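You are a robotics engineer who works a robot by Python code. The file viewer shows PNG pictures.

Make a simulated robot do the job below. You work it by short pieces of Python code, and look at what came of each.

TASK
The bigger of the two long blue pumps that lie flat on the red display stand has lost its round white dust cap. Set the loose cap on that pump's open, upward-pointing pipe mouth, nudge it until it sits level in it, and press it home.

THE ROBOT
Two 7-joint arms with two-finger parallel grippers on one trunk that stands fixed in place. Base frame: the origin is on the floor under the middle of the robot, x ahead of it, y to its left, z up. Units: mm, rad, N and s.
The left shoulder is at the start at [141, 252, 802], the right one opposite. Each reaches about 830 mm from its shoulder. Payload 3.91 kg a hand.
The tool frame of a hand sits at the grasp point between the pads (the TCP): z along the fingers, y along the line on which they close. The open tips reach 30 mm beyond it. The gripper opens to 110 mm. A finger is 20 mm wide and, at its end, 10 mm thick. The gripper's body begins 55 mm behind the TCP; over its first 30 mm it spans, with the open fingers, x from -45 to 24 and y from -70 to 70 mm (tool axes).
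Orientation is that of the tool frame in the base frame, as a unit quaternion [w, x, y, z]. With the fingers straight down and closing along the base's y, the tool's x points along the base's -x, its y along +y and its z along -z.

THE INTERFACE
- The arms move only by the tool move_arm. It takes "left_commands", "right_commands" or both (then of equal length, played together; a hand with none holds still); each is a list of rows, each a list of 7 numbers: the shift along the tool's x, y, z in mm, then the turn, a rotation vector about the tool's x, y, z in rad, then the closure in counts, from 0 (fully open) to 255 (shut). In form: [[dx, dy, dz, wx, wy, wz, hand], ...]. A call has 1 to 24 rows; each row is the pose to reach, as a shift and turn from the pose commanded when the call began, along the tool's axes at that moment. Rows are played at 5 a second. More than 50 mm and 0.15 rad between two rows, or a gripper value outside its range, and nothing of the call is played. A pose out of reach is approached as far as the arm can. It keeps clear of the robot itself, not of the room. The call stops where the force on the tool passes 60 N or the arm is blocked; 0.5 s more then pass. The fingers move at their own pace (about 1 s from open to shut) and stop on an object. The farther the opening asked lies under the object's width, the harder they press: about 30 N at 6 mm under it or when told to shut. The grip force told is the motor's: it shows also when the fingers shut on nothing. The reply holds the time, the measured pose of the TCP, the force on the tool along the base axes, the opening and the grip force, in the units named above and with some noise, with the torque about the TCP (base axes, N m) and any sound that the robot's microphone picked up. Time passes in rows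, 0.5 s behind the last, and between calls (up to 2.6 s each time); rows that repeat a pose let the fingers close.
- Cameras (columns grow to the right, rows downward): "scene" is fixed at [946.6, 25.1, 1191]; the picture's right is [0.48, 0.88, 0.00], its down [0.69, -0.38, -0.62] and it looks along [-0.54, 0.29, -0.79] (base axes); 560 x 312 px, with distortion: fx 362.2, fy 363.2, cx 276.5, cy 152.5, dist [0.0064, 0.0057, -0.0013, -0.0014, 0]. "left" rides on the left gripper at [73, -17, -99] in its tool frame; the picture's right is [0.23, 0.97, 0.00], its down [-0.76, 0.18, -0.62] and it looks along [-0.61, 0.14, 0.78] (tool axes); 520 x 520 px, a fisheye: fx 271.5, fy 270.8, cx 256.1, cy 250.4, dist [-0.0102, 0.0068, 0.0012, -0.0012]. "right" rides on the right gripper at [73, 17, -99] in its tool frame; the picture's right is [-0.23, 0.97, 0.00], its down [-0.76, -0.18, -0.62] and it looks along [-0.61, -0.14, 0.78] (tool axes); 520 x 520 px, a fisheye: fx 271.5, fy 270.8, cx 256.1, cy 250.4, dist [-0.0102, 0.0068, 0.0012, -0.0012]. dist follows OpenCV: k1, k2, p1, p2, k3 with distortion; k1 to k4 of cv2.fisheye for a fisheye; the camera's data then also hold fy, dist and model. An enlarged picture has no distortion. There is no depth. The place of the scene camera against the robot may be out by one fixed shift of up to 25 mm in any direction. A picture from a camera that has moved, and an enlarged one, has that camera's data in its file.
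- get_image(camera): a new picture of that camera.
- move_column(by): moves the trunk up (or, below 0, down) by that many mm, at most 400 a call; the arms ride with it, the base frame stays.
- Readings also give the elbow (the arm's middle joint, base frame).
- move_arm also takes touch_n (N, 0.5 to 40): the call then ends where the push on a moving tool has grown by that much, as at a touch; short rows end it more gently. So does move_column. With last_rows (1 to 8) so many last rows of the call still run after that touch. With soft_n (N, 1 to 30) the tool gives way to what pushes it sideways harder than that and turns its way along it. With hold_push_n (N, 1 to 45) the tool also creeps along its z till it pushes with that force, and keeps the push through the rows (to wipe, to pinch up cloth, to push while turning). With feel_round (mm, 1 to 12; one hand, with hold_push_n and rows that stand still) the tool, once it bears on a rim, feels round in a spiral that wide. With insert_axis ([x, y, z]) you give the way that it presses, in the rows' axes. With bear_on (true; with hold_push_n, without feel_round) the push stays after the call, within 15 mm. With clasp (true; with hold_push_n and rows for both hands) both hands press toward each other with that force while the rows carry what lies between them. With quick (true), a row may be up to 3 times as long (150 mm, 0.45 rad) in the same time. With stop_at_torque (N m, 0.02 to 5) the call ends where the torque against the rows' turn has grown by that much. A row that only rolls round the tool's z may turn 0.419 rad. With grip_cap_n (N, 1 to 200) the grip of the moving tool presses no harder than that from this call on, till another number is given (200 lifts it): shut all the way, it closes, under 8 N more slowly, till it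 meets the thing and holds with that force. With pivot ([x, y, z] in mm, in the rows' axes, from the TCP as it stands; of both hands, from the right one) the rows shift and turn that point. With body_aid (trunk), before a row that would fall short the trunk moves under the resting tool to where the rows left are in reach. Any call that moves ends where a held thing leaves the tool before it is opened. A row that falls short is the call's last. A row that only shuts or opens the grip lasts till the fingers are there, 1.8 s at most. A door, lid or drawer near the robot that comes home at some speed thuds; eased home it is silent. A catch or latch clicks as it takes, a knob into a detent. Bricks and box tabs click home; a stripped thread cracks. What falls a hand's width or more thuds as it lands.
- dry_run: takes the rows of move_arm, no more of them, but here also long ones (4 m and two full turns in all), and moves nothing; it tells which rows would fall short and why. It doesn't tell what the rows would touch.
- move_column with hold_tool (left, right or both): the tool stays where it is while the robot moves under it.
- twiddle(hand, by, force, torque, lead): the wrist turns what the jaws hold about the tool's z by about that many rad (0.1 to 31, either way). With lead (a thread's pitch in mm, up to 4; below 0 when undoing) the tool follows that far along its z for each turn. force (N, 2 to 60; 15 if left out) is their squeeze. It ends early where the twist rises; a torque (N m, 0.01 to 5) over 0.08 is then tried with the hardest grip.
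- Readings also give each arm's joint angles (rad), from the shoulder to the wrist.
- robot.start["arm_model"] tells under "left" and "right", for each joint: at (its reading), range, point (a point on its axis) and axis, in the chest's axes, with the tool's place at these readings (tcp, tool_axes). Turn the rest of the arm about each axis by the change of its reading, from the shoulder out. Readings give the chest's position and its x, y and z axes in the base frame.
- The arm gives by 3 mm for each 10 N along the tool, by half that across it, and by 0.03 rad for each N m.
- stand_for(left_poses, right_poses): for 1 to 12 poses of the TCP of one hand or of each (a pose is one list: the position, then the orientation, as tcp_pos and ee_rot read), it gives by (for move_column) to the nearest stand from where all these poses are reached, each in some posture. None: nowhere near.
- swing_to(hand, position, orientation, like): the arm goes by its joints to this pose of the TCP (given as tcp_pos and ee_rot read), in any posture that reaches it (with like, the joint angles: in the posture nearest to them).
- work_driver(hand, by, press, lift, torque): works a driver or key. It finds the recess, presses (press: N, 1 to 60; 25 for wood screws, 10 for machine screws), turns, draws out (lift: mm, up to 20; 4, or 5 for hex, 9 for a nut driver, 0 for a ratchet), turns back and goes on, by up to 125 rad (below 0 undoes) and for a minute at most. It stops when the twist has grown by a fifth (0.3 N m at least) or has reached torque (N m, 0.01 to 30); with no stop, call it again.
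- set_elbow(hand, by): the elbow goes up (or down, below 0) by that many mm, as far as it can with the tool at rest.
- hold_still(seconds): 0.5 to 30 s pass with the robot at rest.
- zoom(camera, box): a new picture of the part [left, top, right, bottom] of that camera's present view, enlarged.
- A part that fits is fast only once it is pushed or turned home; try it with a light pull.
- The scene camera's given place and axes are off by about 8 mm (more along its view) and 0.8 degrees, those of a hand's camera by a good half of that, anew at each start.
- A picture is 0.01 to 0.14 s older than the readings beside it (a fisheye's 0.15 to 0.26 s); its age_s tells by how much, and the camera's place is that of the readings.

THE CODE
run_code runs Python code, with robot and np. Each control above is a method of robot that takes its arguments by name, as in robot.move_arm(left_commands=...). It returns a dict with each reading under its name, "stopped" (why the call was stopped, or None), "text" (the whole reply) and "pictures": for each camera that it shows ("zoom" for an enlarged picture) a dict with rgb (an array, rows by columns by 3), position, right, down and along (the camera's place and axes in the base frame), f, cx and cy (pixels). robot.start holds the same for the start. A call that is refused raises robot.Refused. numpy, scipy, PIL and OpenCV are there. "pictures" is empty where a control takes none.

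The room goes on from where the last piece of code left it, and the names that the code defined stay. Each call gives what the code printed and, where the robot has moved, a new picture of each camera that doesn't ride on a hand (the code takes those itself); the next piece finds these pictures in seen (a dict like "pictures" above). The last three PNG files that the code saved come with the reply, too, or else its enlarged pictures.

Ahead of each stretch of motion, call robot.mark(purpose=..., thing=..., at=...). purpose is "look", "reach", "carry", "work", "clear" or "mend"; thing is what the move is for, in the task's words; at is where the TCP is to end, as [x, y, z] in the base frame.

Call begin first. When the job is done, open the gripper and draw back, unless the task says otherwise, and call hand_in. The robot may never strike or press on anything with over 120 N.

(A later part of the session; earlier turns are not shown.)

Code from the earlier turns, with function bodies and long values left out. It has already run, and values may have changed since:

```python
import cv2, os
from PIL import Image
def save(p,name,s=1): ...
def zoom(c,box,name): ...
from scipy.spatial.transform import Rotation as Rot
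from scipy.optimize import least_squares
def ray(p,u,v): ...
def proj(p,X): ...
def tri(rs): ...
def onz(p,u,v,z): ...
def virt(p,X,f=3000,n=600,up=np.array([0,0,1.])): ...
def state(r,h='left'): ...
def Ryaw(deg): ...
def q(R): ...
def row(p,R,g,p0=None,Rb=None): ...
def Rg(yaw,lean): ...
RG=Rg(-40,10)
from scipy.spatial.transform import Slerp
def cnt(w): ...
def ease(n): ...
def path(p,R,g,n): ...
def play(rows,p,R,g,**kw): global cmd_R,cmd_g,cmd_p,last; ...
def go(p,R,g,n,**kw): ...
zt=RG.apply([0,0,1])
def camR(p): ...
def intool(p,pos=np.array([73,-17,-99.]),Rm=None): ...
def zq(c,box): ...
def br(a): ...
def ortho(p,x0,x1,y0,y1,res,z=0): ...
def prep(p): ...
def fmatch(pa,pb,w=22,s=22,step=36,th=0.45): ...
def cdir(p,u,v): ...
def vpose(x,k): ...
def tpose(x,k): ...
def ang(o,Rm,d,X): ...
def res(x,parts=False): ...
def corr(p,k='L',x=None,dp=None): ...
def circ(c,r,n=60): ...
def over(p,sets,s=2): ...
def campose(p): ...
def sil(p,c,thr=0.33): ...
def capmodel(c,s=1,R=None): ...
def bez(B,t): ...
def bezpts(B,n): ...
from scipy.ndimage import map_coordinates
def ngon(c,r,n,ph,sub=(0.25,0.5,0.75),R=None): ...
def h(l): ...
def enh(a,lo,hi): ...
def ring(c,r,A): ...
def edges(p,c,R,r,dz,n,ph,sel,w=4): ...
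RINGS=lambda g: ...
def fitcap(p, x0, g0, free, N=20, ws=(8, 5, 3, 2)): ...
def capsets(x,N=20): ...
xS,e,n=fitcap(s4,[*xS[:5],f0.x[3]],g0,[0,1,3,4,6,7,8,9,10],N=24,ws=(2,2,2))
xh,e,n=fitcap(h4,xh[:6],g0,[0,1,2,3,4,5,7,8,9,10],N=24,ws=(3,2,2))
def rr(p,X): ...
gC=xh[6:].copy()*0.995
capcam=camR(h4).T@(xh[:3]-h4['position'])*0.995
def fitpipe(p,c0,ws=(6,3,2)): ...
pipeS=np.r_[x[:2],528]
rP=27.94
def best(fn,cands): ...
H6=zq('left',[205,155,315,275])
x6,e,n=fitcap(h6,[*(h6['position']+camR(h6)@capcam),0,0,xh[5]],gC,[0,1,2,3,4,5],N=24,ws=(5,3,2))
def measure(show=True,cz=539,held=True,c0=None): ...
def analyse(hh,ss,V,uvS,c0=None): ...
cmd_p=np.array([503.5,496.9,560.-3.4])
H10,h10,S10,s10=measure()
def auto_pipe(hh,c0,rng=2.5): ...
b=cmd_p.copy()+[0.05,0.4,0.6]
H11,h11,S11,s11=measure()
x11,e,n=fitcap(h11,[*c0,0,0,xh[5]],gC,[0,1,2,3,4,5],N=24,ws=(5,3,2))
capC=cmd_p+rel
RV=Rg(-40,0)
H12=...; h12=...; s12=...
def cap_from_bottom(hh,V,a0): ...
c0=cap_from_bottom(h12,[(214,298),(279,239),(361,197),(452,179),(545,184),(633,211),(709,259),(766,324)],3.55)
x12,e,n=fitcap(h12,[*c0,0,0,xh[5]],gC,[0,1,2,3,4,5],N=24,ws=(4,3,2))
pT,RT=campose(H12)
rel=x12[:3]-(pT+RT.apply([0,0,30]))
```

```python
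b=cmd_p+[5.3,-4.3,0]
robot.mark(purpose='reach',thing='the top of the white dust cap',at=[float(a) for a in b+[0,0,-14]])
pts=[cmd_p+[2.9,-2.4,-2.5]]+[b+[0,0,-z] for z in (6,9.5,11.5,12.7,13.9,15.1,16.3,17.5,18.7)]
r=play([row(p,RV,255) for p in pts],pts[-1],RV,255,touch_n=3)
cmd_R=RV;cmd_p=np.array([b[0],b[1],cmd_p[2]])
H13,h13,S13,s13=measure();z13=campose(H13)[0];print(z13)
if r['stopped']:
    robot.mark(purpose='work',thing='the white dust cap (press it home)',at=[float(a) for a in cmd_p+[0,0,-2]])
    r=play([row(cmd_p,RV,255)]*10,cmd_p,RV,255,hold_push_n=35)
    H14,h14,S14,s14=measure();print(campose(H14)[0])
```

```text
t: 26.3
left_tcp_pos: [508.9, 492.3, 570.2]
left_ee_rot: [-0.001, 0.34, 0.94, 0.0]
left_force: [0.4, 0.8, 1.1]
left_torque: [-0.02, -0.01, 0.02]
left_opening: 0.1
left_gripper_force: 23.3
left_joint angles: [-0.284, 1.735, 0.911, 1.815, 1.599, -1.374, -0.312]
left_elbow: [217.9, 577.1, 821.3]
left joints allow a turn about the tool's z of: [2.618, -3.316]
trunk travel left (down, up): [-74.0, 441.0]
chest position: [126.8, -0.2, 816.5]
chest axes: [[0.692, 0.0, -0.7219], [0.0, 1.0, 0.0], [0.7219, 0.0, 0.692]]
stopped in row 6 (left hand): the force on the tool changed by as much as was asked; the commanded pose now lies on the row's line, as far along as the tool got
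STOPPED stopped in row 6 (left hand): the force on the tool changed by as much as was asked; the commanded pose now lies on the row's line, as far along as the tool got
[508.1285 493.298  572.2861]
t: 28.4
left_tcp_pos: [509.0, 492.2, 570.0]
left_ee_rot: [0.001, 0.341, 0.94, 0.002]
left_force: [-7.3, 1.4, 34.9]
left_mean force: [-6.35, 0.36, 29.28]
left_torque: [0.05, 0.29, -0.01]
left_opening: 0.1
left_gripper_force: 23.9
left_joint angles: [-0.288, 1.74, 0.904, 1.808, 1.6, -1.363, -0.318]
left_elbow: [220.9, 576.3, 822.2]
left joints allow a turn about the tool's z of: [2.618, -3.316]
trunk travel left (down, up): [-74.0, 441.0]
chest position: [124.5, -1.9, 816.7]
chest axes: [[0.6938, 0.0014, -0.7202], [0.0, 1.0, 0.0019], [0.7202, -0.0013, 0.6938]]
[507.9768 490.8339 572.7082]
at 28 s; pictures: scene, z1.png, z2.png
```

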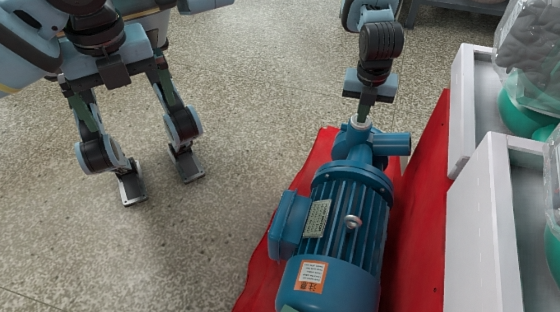

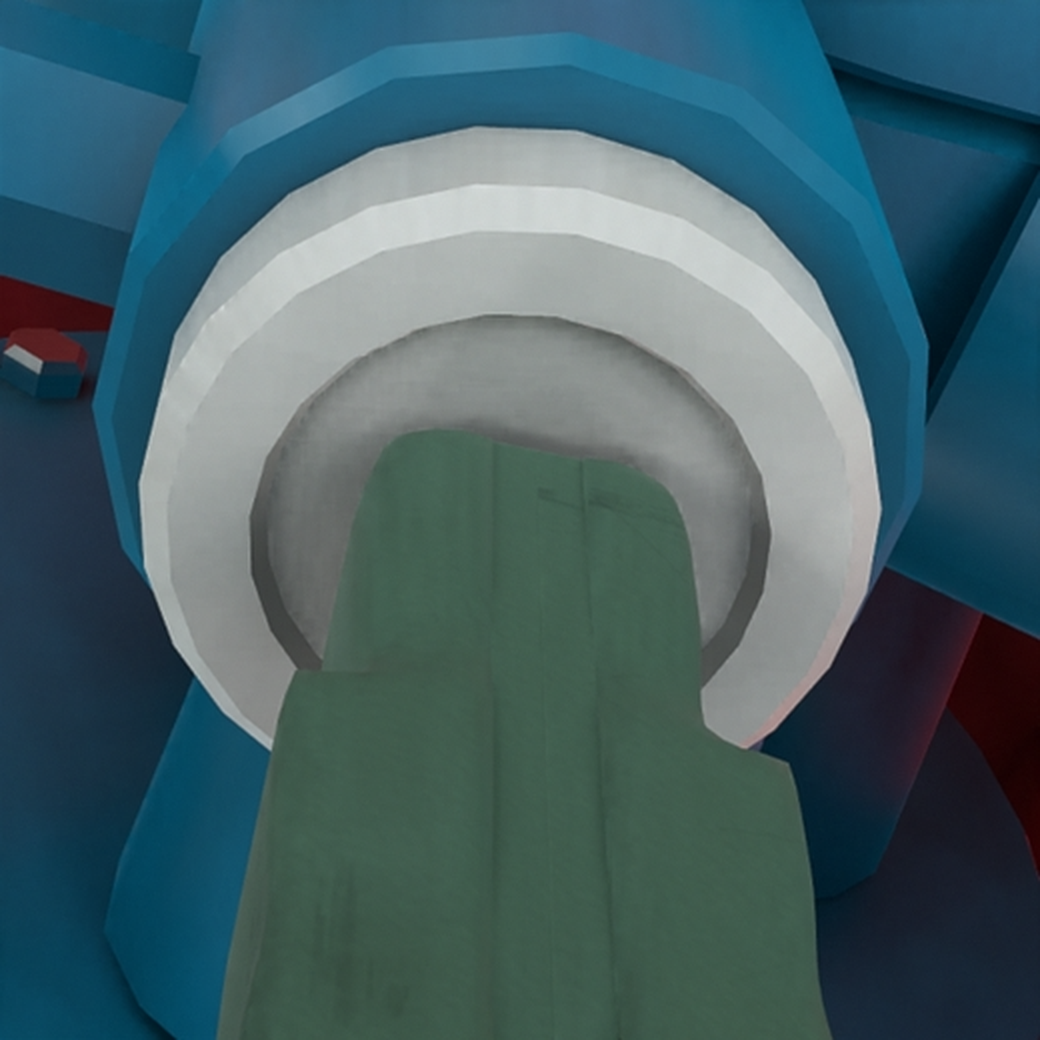

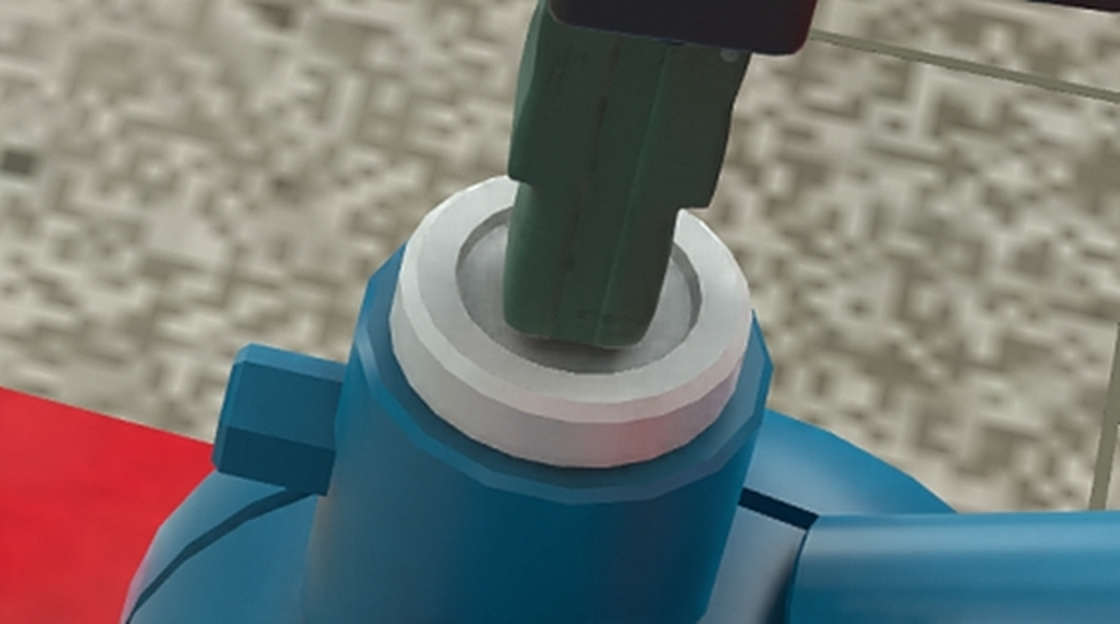

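```python
c0=cap_from_bottom(h14,[(219,259),(291,193),(379,147),(479,126),(580,130),(676,160),(757,212),(819,284)],3.55)
analyse(h14,s14,[(243,158),(391,79),(566,64),(732,117),(853,226),(910,366)],(578,285),c0=c0)
for S in (s11,s12,s13,s14):
    print(fitcap(S,[506.18,492.02,539,0,0,xh[5]],xS[6:],[0,1,3,4],N=24,ws=(2,2,2))[0][:5])
x14,e,n=fitcap(h14,[*c0,0,0,xh[5]],gC,[0,1,2,3,4,5],N=24,ws=(4,3,2))
pT,RT=campose(H14);rel14=x14[:3]-(pT+RT.apply([0,0,30]));print('cap top from tips',rel14,RV.inv().apply(rel14))
d=np.abs(S14['rgb'].astype(int)-S13['rgb'].astype(int)).sum(2)
Image.fromarray(np.vstack([S13['rgb'],S14['rgb']])).resize((840,936),Image.LANCZOS).save('z1.png')
```

```text
[507.3503 492.2555 529.0358   0.0001] 0.07471335956644712 20
[507.4631 491.8246 541.1545   0.0002   0.0002   3.5466] 0.08672414889812646 110
[506.2093 492.0102 539.       0.0014  -0.0038   3.5447] 0.10743980062072461 122
stereo [ -0.0164   0.4375 -12.3038] hand only [ -0.1128   0.4309 -12.1187]
[506.1776 492.0214 539.      -0.0008  -0.0056]
[506.1553 492.0401 539.       0.0008  -0.0049]
[506.1723 492.0459 539.       0.001   -0.0052]
[506.206  492.0103 539.       0.0014  -0.0037]
cap top from tips [-0.6015  0.9153 -1.5502] [1.0492 0.3145 1.5502]
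at 28 s; pictures: z1.png
```

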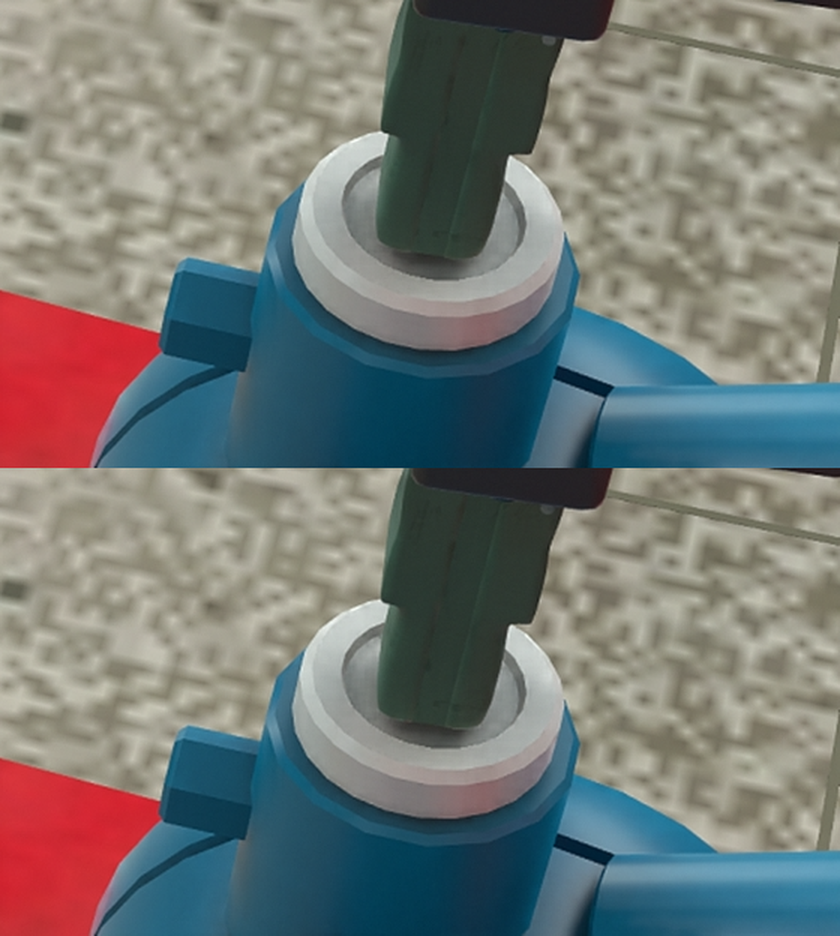

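```python
touch=cmd_p.copy(); cmd_p=touch+[0,0,-15.8]
c13=cap_from_bottom(h13,[(219,259),(291,193),(379,147),(479,126),(580,130),(676,160),(757,212),(819,284)],3.55)
robot.mark(purpose='reach',thing='the white dust cap (to check it with a light pull)',at=[float(a) for a in touch+[0,0,-7]])
up=touch+[0,0,5]
play([row(touch+[0,0,z],RV,255) for z in (-10,-2,4)]+[row(up,RV,cnt(58)),row(up,RV,cnt(58))],up,RV,cnt(58))
if last['left_opening']>54:
    go(touch+[0,0,-7],RV,cnt(58),4,touch_n=3)
H15,h15,S15,s15=measure()
```

```text
t: 29.7
left_tcp_pos: [509.2, 493.3, 576.4]
left_ee_rot: [-0.001, 0.341, 0.94, 0.0]
left_force: [-0.6, -0.1, 0.2]
left_torque: [-0.02, -0.01, 0.04]
left_opening: 57.8
left_gripper_force: 0.0
left_joint angles: [-0.267, 1.735, 0.904, 1.813, 1.604, -1.384, -0.318]
left_elbow: [219.3, 577.6, 825.4]
left joints allow a turn about the tool's z of: [2.618, -3.316]
trunk travel left (down, up): [-74.0, 441.0]
chest position: [126.3, 1.5, 815.8]
chest axes: [[0.6919, 0.0, -0.722], [0.0, 1.0, 0.0], [0.722, 0.0, 0.6919]]
t: 30.8
left_tcp_pos: [507.5, 491.5, 564.7]
left_ee_rot: [-0.002, 0.341, 0.94, 0.001]
left_force: [0.4, 0.0, 0.3]
left_torque: [-0.01, -0.02, 0.03]
left_opening: 57.8
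left_gripper_force: 0.1
left_joint angles: [-0.284, 1.742, 0.888, 1.81, 1.599, -1.353, -0.316]
left_elbow: [219.1, 576.1, 820.5]
left joints allow a turn about the tool's z of: [2.618, -3.316]
trunk travel left (down, up): [-74.0, 441.0]
chest position: [126.3, 1.5, 815.8]
chest axes: [[0.6919, 0.0, -0.722], [0.0, 1.0, 0.0], [0.722, 0.0, 0.6919]]
at 31 s; pictures: scene, z1.png, z2.png
```

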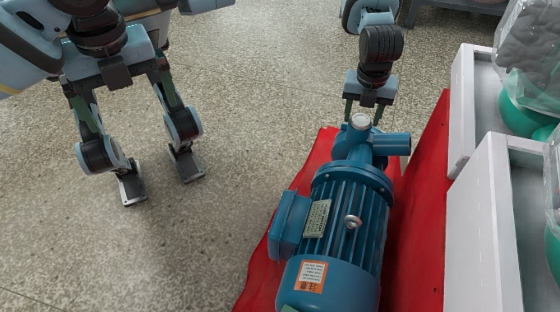

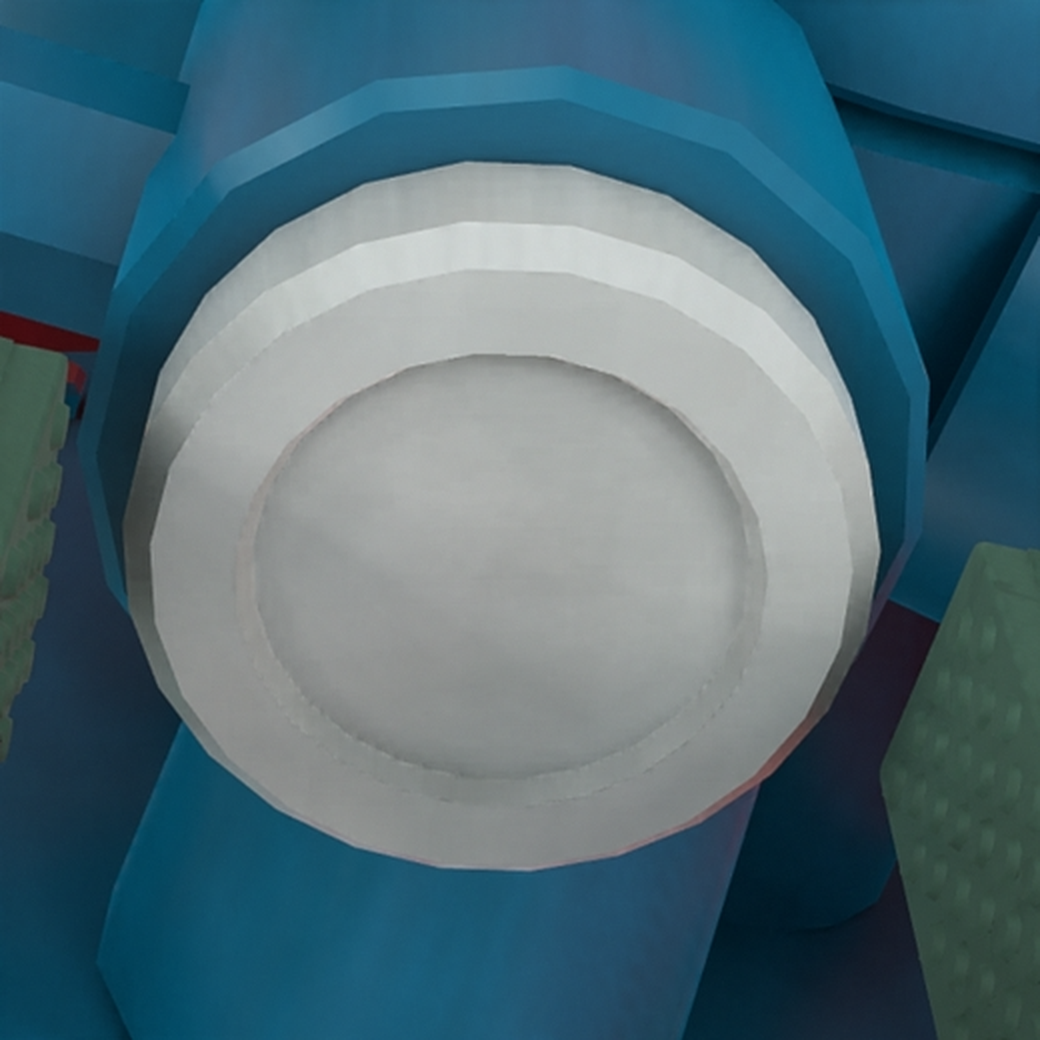

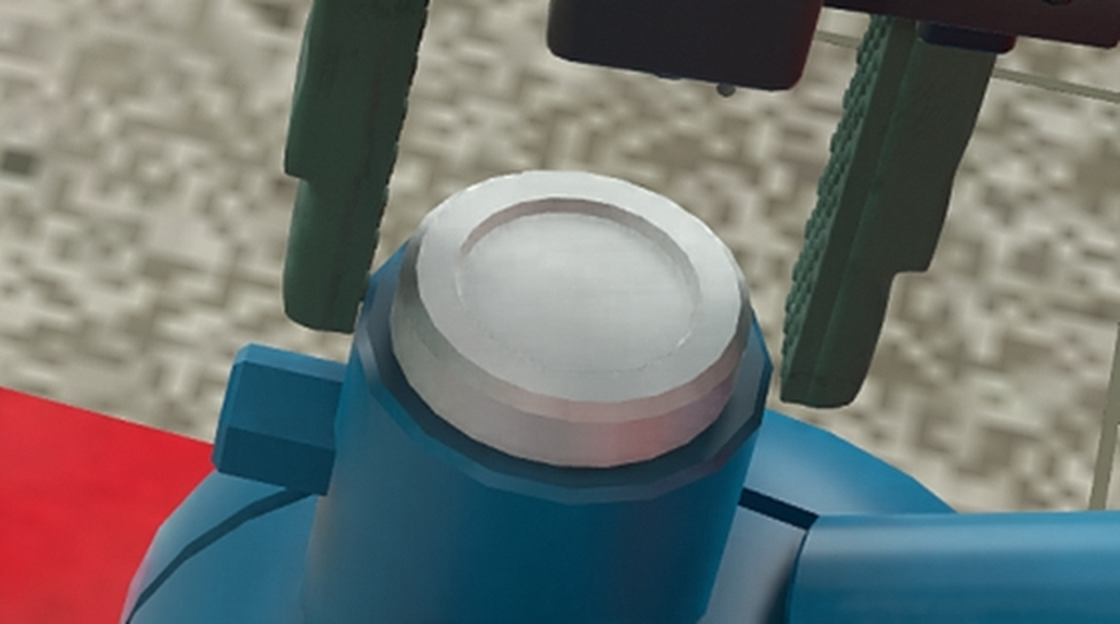

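```python
c0=cap_from_bottom(h15,[(203,297),(276,230),(365,183),(467,162),(571,166),(669,196),(752,249),(815,321)],3.55)
x15,e,n=fitcap(h15,[*c0,0,0,xh[5]],gC,[0,1,2,3,4,5],N=24,ws=(4,3,2))
pT,RT=campose(H15);rt=RT.inv().apply(x15[:3]-pT);print('cap top in tool',rt,e,n)
pT6,RT6=campose(H6);r6=RT6.inv().apply(x6[:3]-pT6);print('when held',r6)
dy=rt[1]-r6[1]
if n>100 and abs(dy)<2:
    robot.mark(purpose='work',thing='the white dust cap (light pull to check the fit)',at=[float(a) for a in cmd_p+[0,0,1]])
    t=cmd_p+RV.apply([0,dy,0])
    play([row(t,RV,cnt(54)),row(t,RV,255),row(t,RV,255),row(t,RV,255)],t,RV,255,grip_cap_n=7.5)
    H16,h16,S16,s16=measure()
    print(fitcap(s16,[506.18,492.02,539,0,0,xh[5]],xS[6:],[0,1,3,4],N=24,ws=(3,2,2)))
    b=cmd_p.copy();pts=[b+[0,0,z] for z in (.2,.4,.6,.8,.8,.8,.8,.8)]
    play([row(p,RV,255) for p in pts],pts[-1],RV,255)
    H17,h17,S17,s17=measure()
    print(fitcap(s17,[506.18,492.02,539,0,0,xh[5]],xS[6:],[0,1,3,4],N=24,ws=(3,2,2)))
```

```text
cap top in tool [ 0.6334 -0.2394 26.5856] 0.18492964727062472 126
when held [-1.38    0.096  22.3562]
t: 32.5
left_tcp_pos: [508.3, 493.4, 564.3]
left_ee_rot: [-0.002, 0.341, 0.94, 0.001]
left_force: [-0.8, 0.3, -0.2]
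left_mean force: [-0.28, -0.19, 0.42]
left_torque: [-0.01, 0.04, -0.03]
left_opening: 47.3
left_gripper_force: 5.6
left_joint angles: [-0.286, 1.742, 0.888, 1.81, 1.597, -1.349, -0.316]
left_elbow: [219.1, 576.1, 820.5]
left joints allow a turn about the tool's z of: [2.618, -3.316]
trunk travel left (down, up): [-74.0, 441.0]
chest position: [126.3, 1.5, 815.9]
chest axes: [[0.692, 0.0, -0.7219], [0.0, 1.0, 0.0], [0.7219, 0.0, 0.692]]
(array([506.1854, 492.031 , 539.    ,  -0.001 ,  -0.0059,   3.5447,
        22.6626,  24.4133,   2.2517,  11.2476,  17.1567]), np.float64(0.10706489094471676), 130)
t: 35.0
left_tcp_pos: [507.7, 493.4, 565.6]
left_ee_rot: [-0.001, 0.341, 0.94, 0.0]
left_force: [-0.4, -0.2, -0.3]
left_mean force: [0.51, -0.05, -0.21]
left_torque: [0.03, -0.03, -0.01]
left_opening: 47.3
left_gripper_force: 5.4
left_joint angles: [-0.281, 1.738, 0.888, 1.813, 1.597, -1.356, -0.314]
left_elbow: [217.5, 577.7, 821.7]
left joints allow a turn about the tool's z of: [2.618, -3.316]
trunk travel left (down, up): [-74.0, 441.0]
chest position: [126.3, 1.5, 815.9]
chest axes: [[0.692, 0.0, -0.7219], [0.0, 1.0, 0.0], [0.7219, 0.0, 0.692]]
heard: pop
(array([506.8747, 492.0018, 539.    ,  -0.0157,   0.0311,   3.5447,
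        22.6626,  24.4133,   2.2517,  11.2476,  17.1567]), np.float64(0.26424852723599457), 52)
at 35 s; pictures: scene, z1.png, z2.png
```

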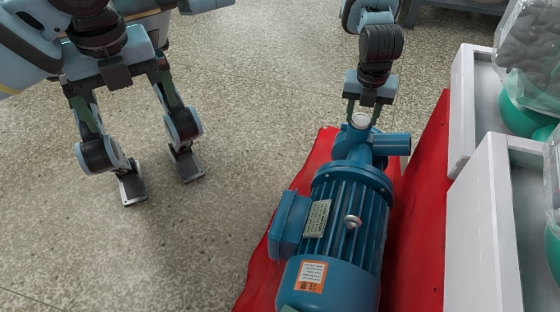

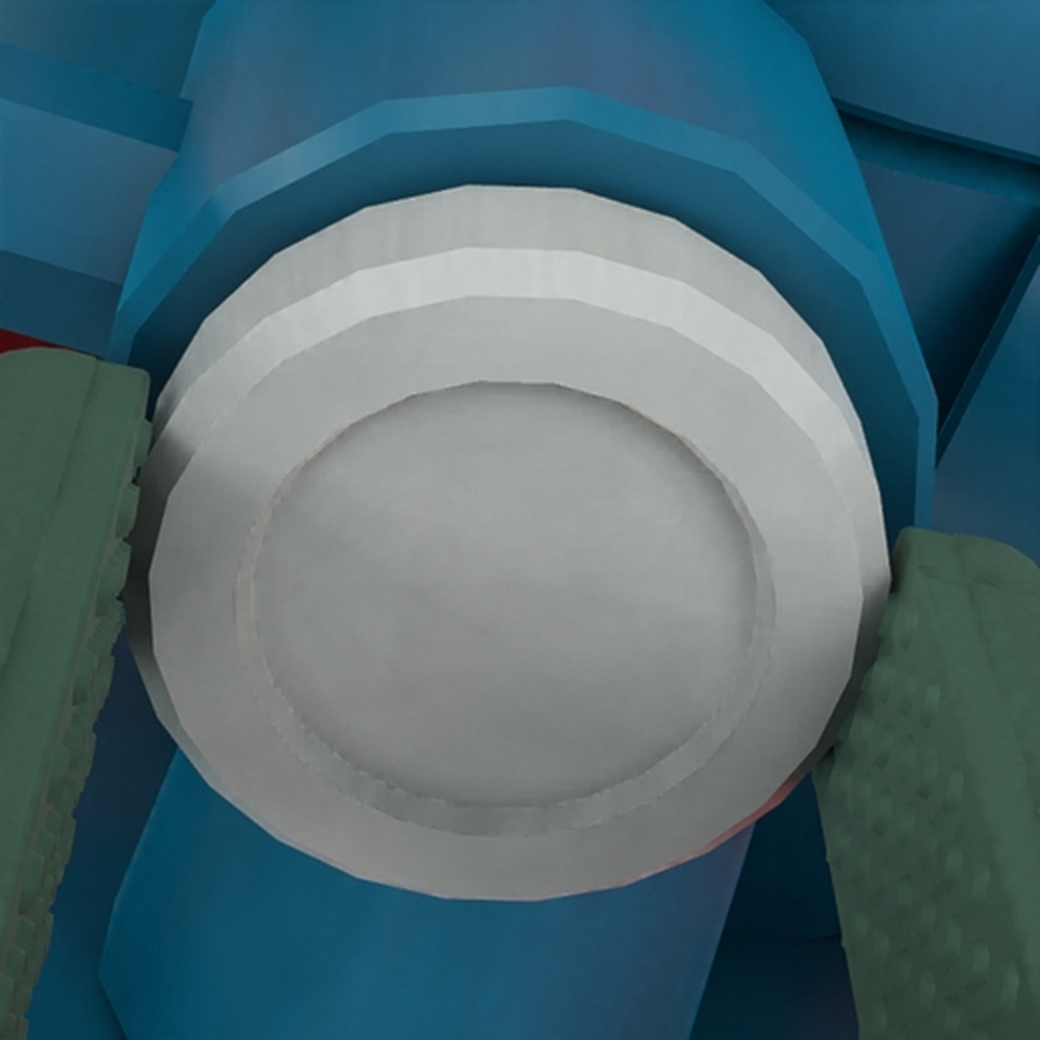

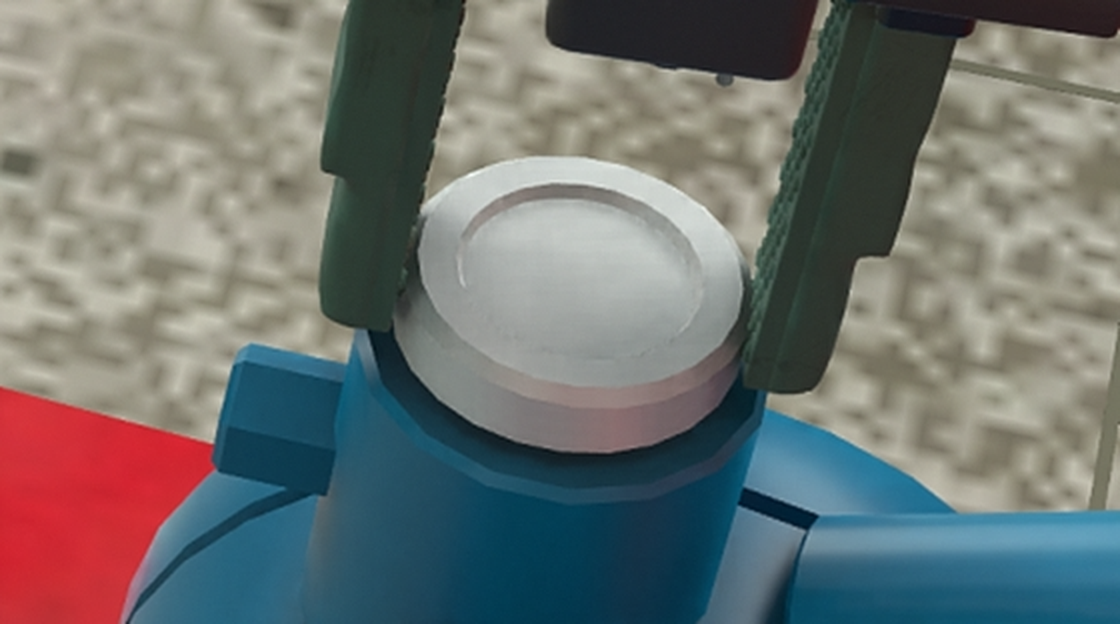

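```python
c0=cap_from_bottom(h17,[(203,321),(277,253),(368,206),(471,184),(577,188),(676,218),(760,272),(824,345)],3.55)
analyse(h17,s17,[(238,211),(389,133),(567,119),(736,172),(859,281),(919,418)],(580,270),c0=c0)
x17,e,n=fitcap(h17,[*c0,0,0,xh[5]],gC,[0,1,2,3,4,5],N=24,ws=(4,3,2))
pT,RT=campose(H17);print('cap top in tool',RT.inv().apply(x17[:3]-pT))
print(campose(H15)[0],campose(H16)[0],campose(H17)[0])
Image.fromarray(np.hstack([H15['rgb'],H16['rgb'],H17['rgb']])).save('z1.png')
Image.fromarray(np.vstack([S15['rgb'],S16['rgb'],S17['rgb']])).save('z2.png')
```

```text
[507.9686 492.1963 529.1521   0.0023] 0.013277279253215781 18
[507.4019 491.8995 543.2859  -0.0112  -0.001    3.5463] 0.24294978284070132 141
[504.0437 493.9056 539.       0.0017  -0.0022   3.5447] 0.19397454102698544 128
stereo [  0.6801   0.187  -14.4338] hand only [  0.5667   0.2967 -14.1338]
cap top in tool [ 0.394   0.096  23.7866]
[508.0867 491.9915 565.1593] [508.5824 492.5468 565.9704] [507.692  491.5755 567.0684]
at 35 s; pictures: z1.png, z2.png
```

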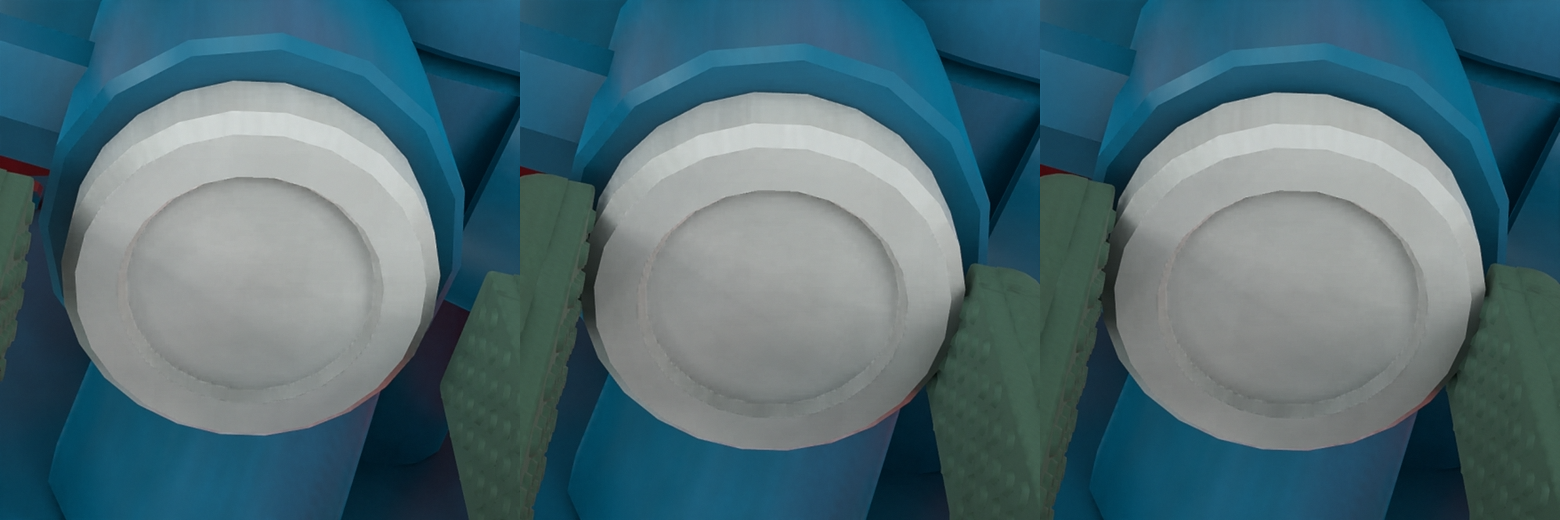

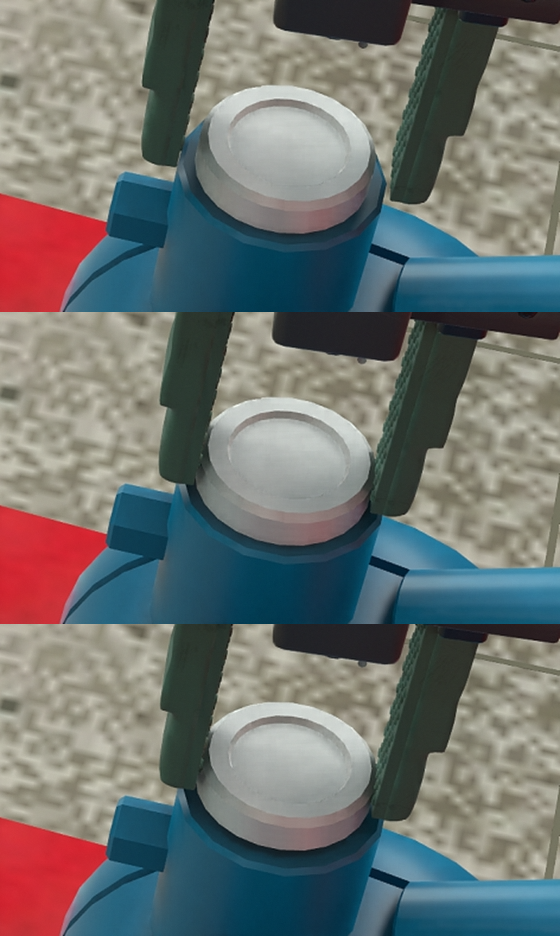

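```python
b=cmd_p.copy();t=b+[0.6,0.3,0.3]
robot.mark(purpose='mend',thing='the white dust cap (lift clear and centre it over the pipe mouth)',at=[float(a) for a in t])
pts=[b+[0,0,z] for z in (3,12,21,25)]+[t+[0,0,z] for z in (21,13,6,2,0,0,0,0)]
play([row(p,RV,255) for p in pts],t,RV,255,grip_cap_n=28)
capcam=camR(h17).T@(x17[:3]-h17['position'])
def fit_all(hh,ss):
    # coarse search on edge strength, then fine fit
    def grad(p):
        a=cv2.GaussianBlur(p['rgb'].astype(np.float32),(0,0),1.2)
        return np.sqrt(np.sqrt((cv2.Sobel(a,-1,1,0)**2+cv2.Sobel(a,-1,0,1)**2).sum(2)))
    def coarse(p,c,P,w):
        G=grad(p);uv=proj(p,P);bs=(-1,)
        for du in range(-w,w+1):
            for dv in range(-w,w+1):
                s=map_coordinates(G,(uv+[du,dv])[:,::-1].T,order=1).mean()
                if s>bs[0]: bs=(s,du,dv)
        return onz(p,*(proj(p,c)[0]+bs[1:]),c[2])
    def vis(p,c,r,dz,n,ph,sel):
        P=ngon([0,0,dz],r,n,ph);d=(p['position']-c)[:2];d/=np.linalg.norm(d);return c+P[sel(P[:,:2]@d/r)]
    c=hh['position']+camR(hh)@capcam
    c=coarse(hh,c,np.vstack([vis(hh,c,r,dz,24,xh[5],s) for r,dz,s in RINGS(gC)]),25)
    xx,e1,n1=fitcap(hh,[*c,0,0,xh[5]],gC,[0,1,2,3,4,5],N=24,ws=(4,3,2))
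    c=np.array([507.7,492.6,529.]);ph0=np.radians(11.25)
    c=coarse(hh,c,np.vstack([vis(hh,c,rP,0,16,ph0,lambda k:k>.3),vis(hh,c,29.3,-1.5,16,ph0,lambda k:k>.3)]),22)
    pp,e2,n2=fitpipe(hh,c,ws=(4,3,2))
    c=np.array([507.,491.5,539])+(xx[:3]-pp[:3]-[0,0,11.1])
    c=coarse(ss,c,np.vstack([vis(ss,c,r,dz,24,xh[5],s) for r,dz,s in RINGS(xS[6:])]),10)
    yy,e3,n3=fitcap(ss,[*c,0,0,xh[5]],xS[6:],[0,1,3,4],N=24,ws=(2,2))
    Xc,ec=tri([rr(hh,xx[:3]),rr(ss,yy[:3])]);Xp,ep=tri([rr(hh,pp[:3]),rr(ss,pipeS)])
    print('fit',np.round([e1,e2,e3],2),n1,n2,n3,'tilt',xx[3:5],yy[3:5],'\nstereo',Xp-Xc,'hand only',pp[:3]-xx[:3],'scene',onz(ss,*proj(ss,yy[:3])[0],539))
    return Xp-Xc
H18,h18,S18,s18=measure();o18=fit_all(h18,s18)
```

```text
t: 37.8
left_tcp_pos: [508.5, 494.5, 567.9]
left_ee_rot: [-0.002, 0.34, 0.94, 0.001]
left_force: [-0.4, -0.7, -0.1]
left_mean force: [-0.64, -0.08, -0.12]
left_torque: [0.03, 0.04, -0.01]
left_opening: 46.9
left_gripper_force: 27.8
left_joint angles: [-0.272, 1.744, 0.874, 1.808, 1.6, -1.351, -0.316]
left_elbow: [220.1, 578.6, 823.1]
left joints allow a turn about the tool's z of: [2.618, -3.316]
trunk travel left (down, up): [-74.0, 441.0]
chest position: [126.3, 1.5, 815.9]
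chest axes: [[0.692, 0.0, -0.7219], [0.0, 1.0, 0.0], [0.7219, 0.0, 0.692]]
fit [0.25 0.02 0.1 ] 137 19 125 tilt [-0.0116  0.0016] [-0.0036 -0.007 ] 
stereo [ -0.5253   0.103  -13.8127] hand only [ -0.4286  -0.0097 -13.9215] scene [505.6823 493.4347 539.    ]
at 38 s; pictures: scene, z1.png, z2.png
```

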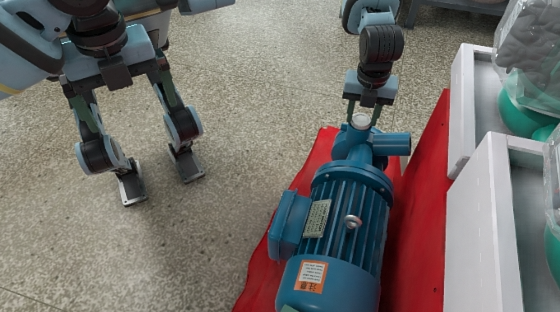

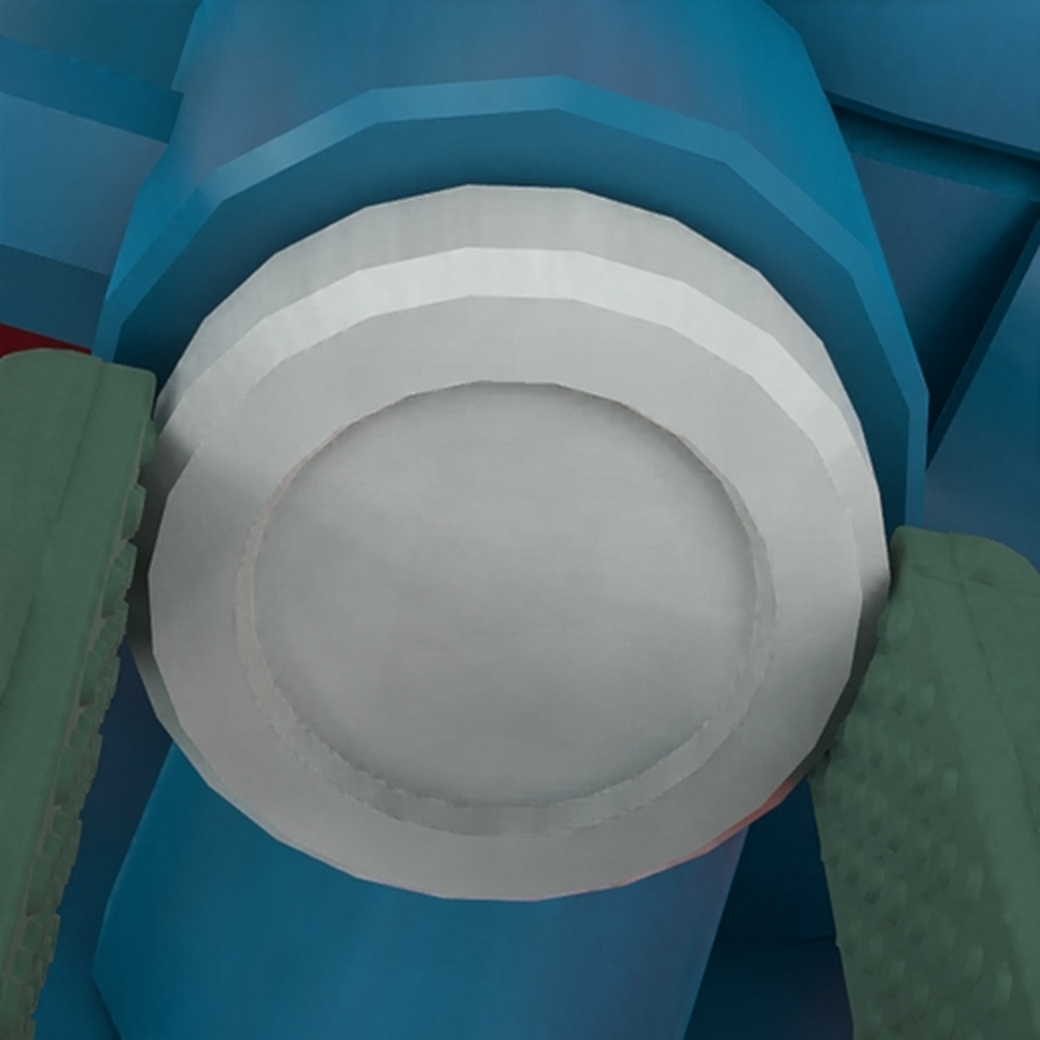

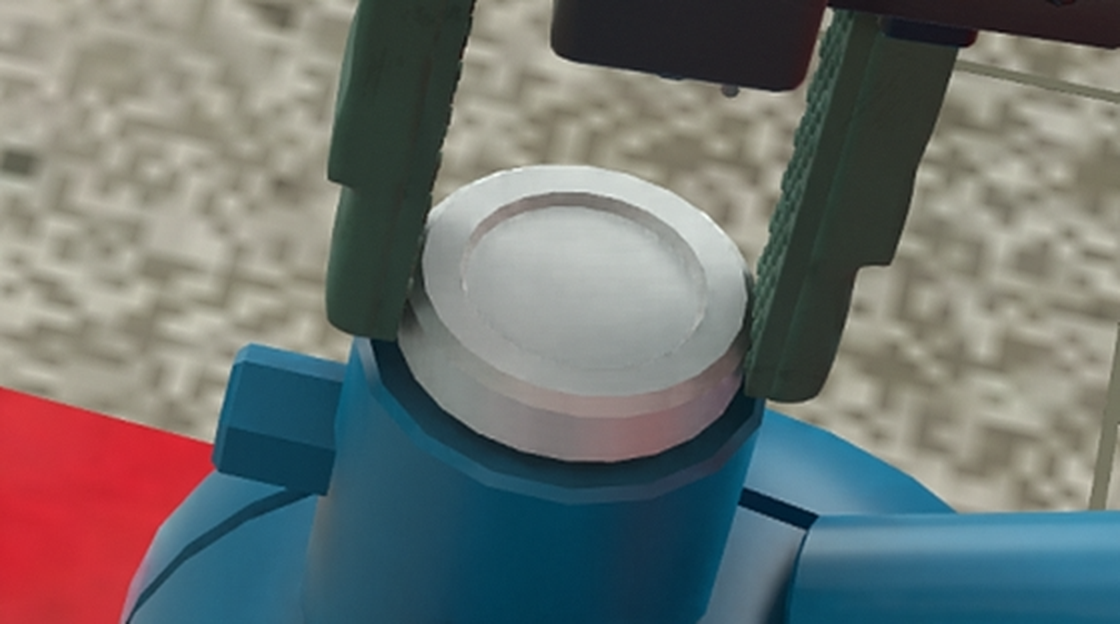

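```python
b=cmd_p+[-0.35,0.05,0]
robot.mark(purpose='work',thing='the white dust cap (nudge it level into the pipe mouth)',at=[float(a) for a in b+[0,0,-2.2]])
pts=[b+[0,0,-z] for z in (0.3,0.9,1.6,2.2,2.2,2.2)]
play([row(p,RV,255) for p in pts],pts[-1],RV,255)
H19,h19,S19,s19=measure();o19=fit_all(h19,s19)
```

```text
t: 39.1
left_tcp_pos: [509.3, 492.6, 564.0]
left_ee_rot: [-0.002, 0.34, 0.94, 0.001]
left_force: [-1.1, 0.3, 2.6]
left_mean force: [-0.84, 1.0, 2.44]
left_torque: [0.04, 0.02, 0.0]
left_opening: 46.9
left_gripper_force: 27.9
left_joint angles: [-0.274, 1.744, 0.871, 1.81, 1.599, -1.346, -0.314]
left_elbow: [220.1, 578.6, 823.1]
left joints allow a turn about the tool's z of: [2.618, -3.316]
trunk travel left (down, up): [-74.0, 441.0]
chest position: [126.2, 1.4, 815.9]
chest axes: [[0.6921, 0.0001, -0.7218], [0.0, 1.0, 0.0001], [0.7218, -0.0001, 0.6921]]
fit [0.23 0.01 0.11] 135 18 131 tilt [-0.0096 -0.0007] [-0.0031 -0.007 ] 
stereo [ -0.2122   0.538  -12.3774] hand only [ -0.1244   0.4421 -12.4351] scene [506.3972 491.9647 539.    ]
at 39 s; pictures: scene, z1.png, z2.png
```

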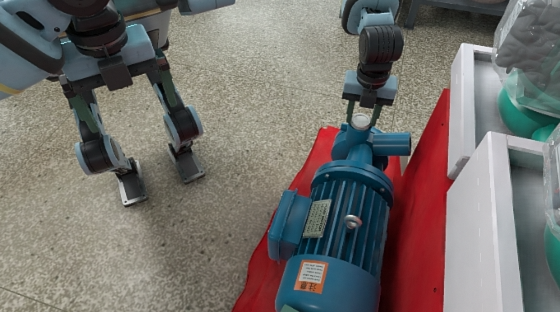

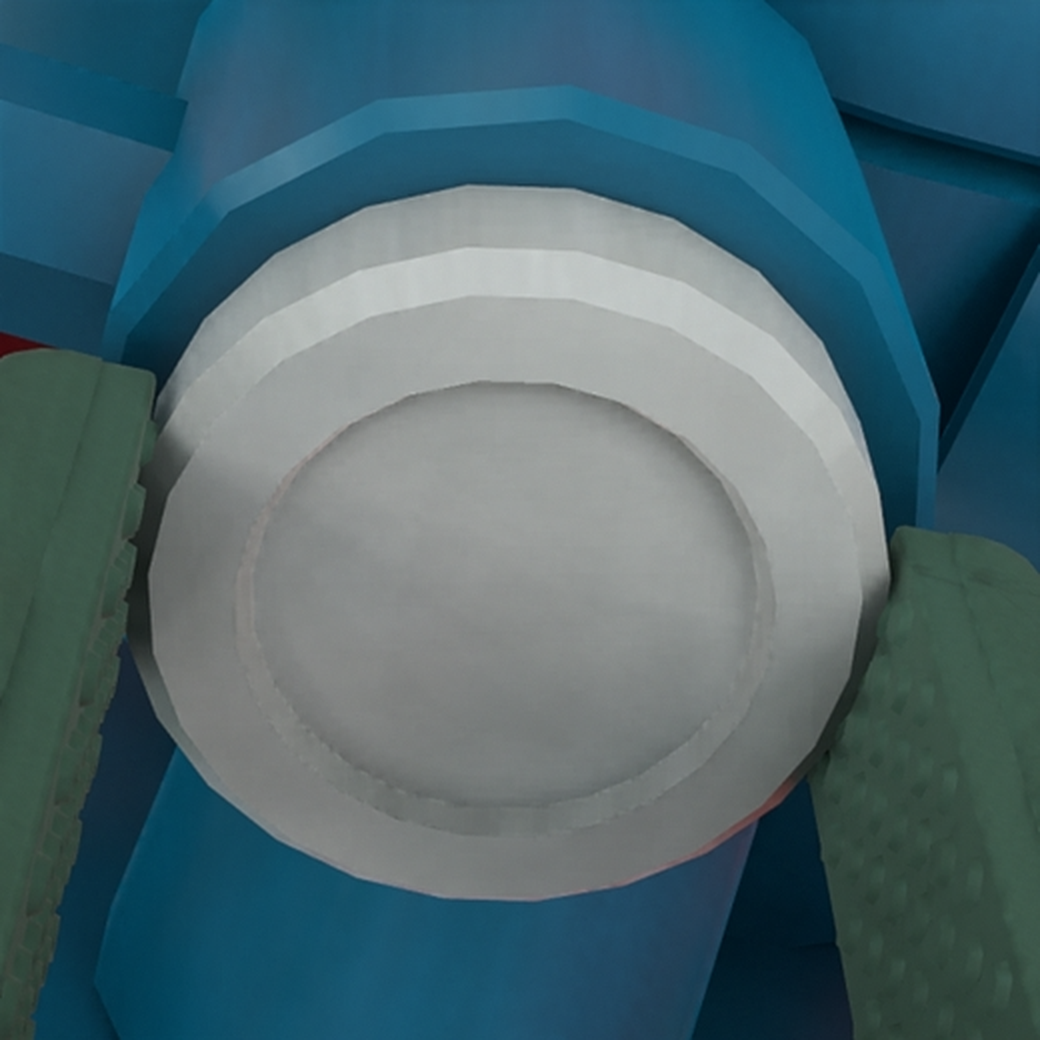

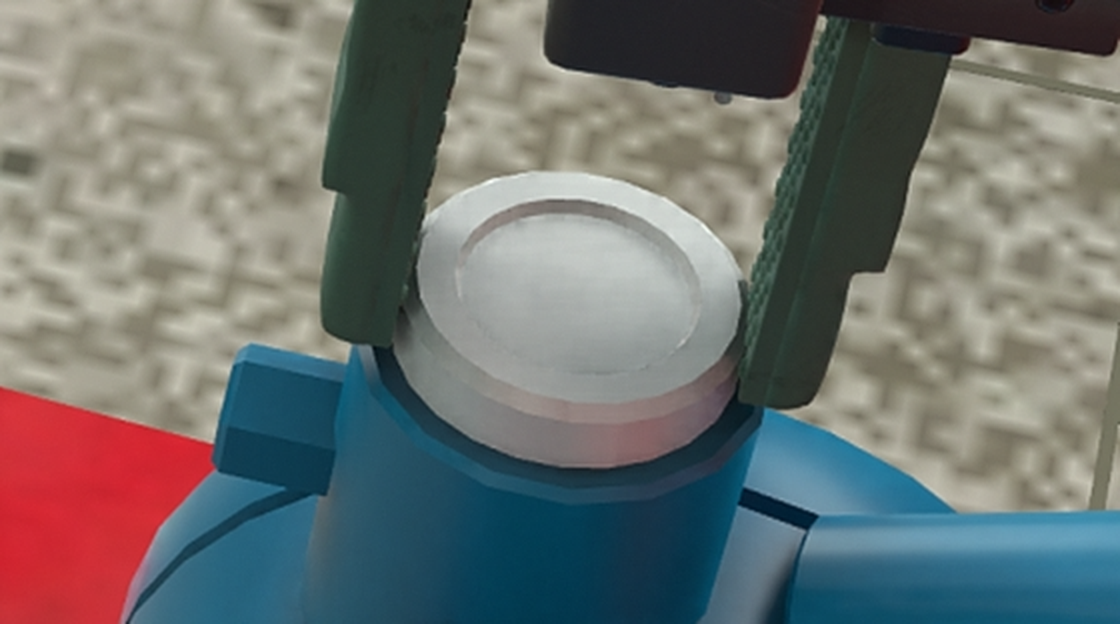

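```python
t=cmd_p+[-0.15,0.45,0]
robot.mark(purpose='work',thing='the white dust cap (press it home)',at=[float(a) for a in t+[0,0,-0.5]])
play([row(t,RV,255)]*10,t,RV,255,hold_push_n=25)
H20,h20,S20,s20=measure();o20=fit_all(h20,s20)
```

```text
t: 41.3
left_tcp_pos: [509.3, 493.7, 562.4]
left_ee_rot: [-0.001, 0.341, 0.94, 0.002]
left_force: [-6.5, 4.0, 26.0]
left_mean force: [-5.98, 2.98, 23.4]
left_torque: [0.03, 0.27, -0.06]
left_opening: 46.8
left_gripper_force: 27.4
left_joint angles: [-0.279, 1.751, 0.866, 1.803, 1.599, -1.337, -0.319]
left_elbow: [221.1, 574.2, 824.2]
left joints allow a turn about the tool's z of: [2.618, -3.316]
trunk travel left (down, up): [-74.0, 441.0]
chest position: [125.0, -0.4, 816.5]
chest axes: [[0.6933, 0.0009, -0.7206], [0.0, 1.0, 0.0013], [0.7206, -0.0009, 0.6933]]
heard: snap
fit [0.14 0.01 0.19] 136 18 125 tilt [-0.0039 -0.0049] [-0.0013 -0.0085] 
stereo [  0.0353   0.0594 -11.1469] hand only [ -0.0153   0.0346 -11.129 ] scene [507.0114 491.5577 539.    ]
at 41 s; pictures: scene, z1.png, z2.png
```

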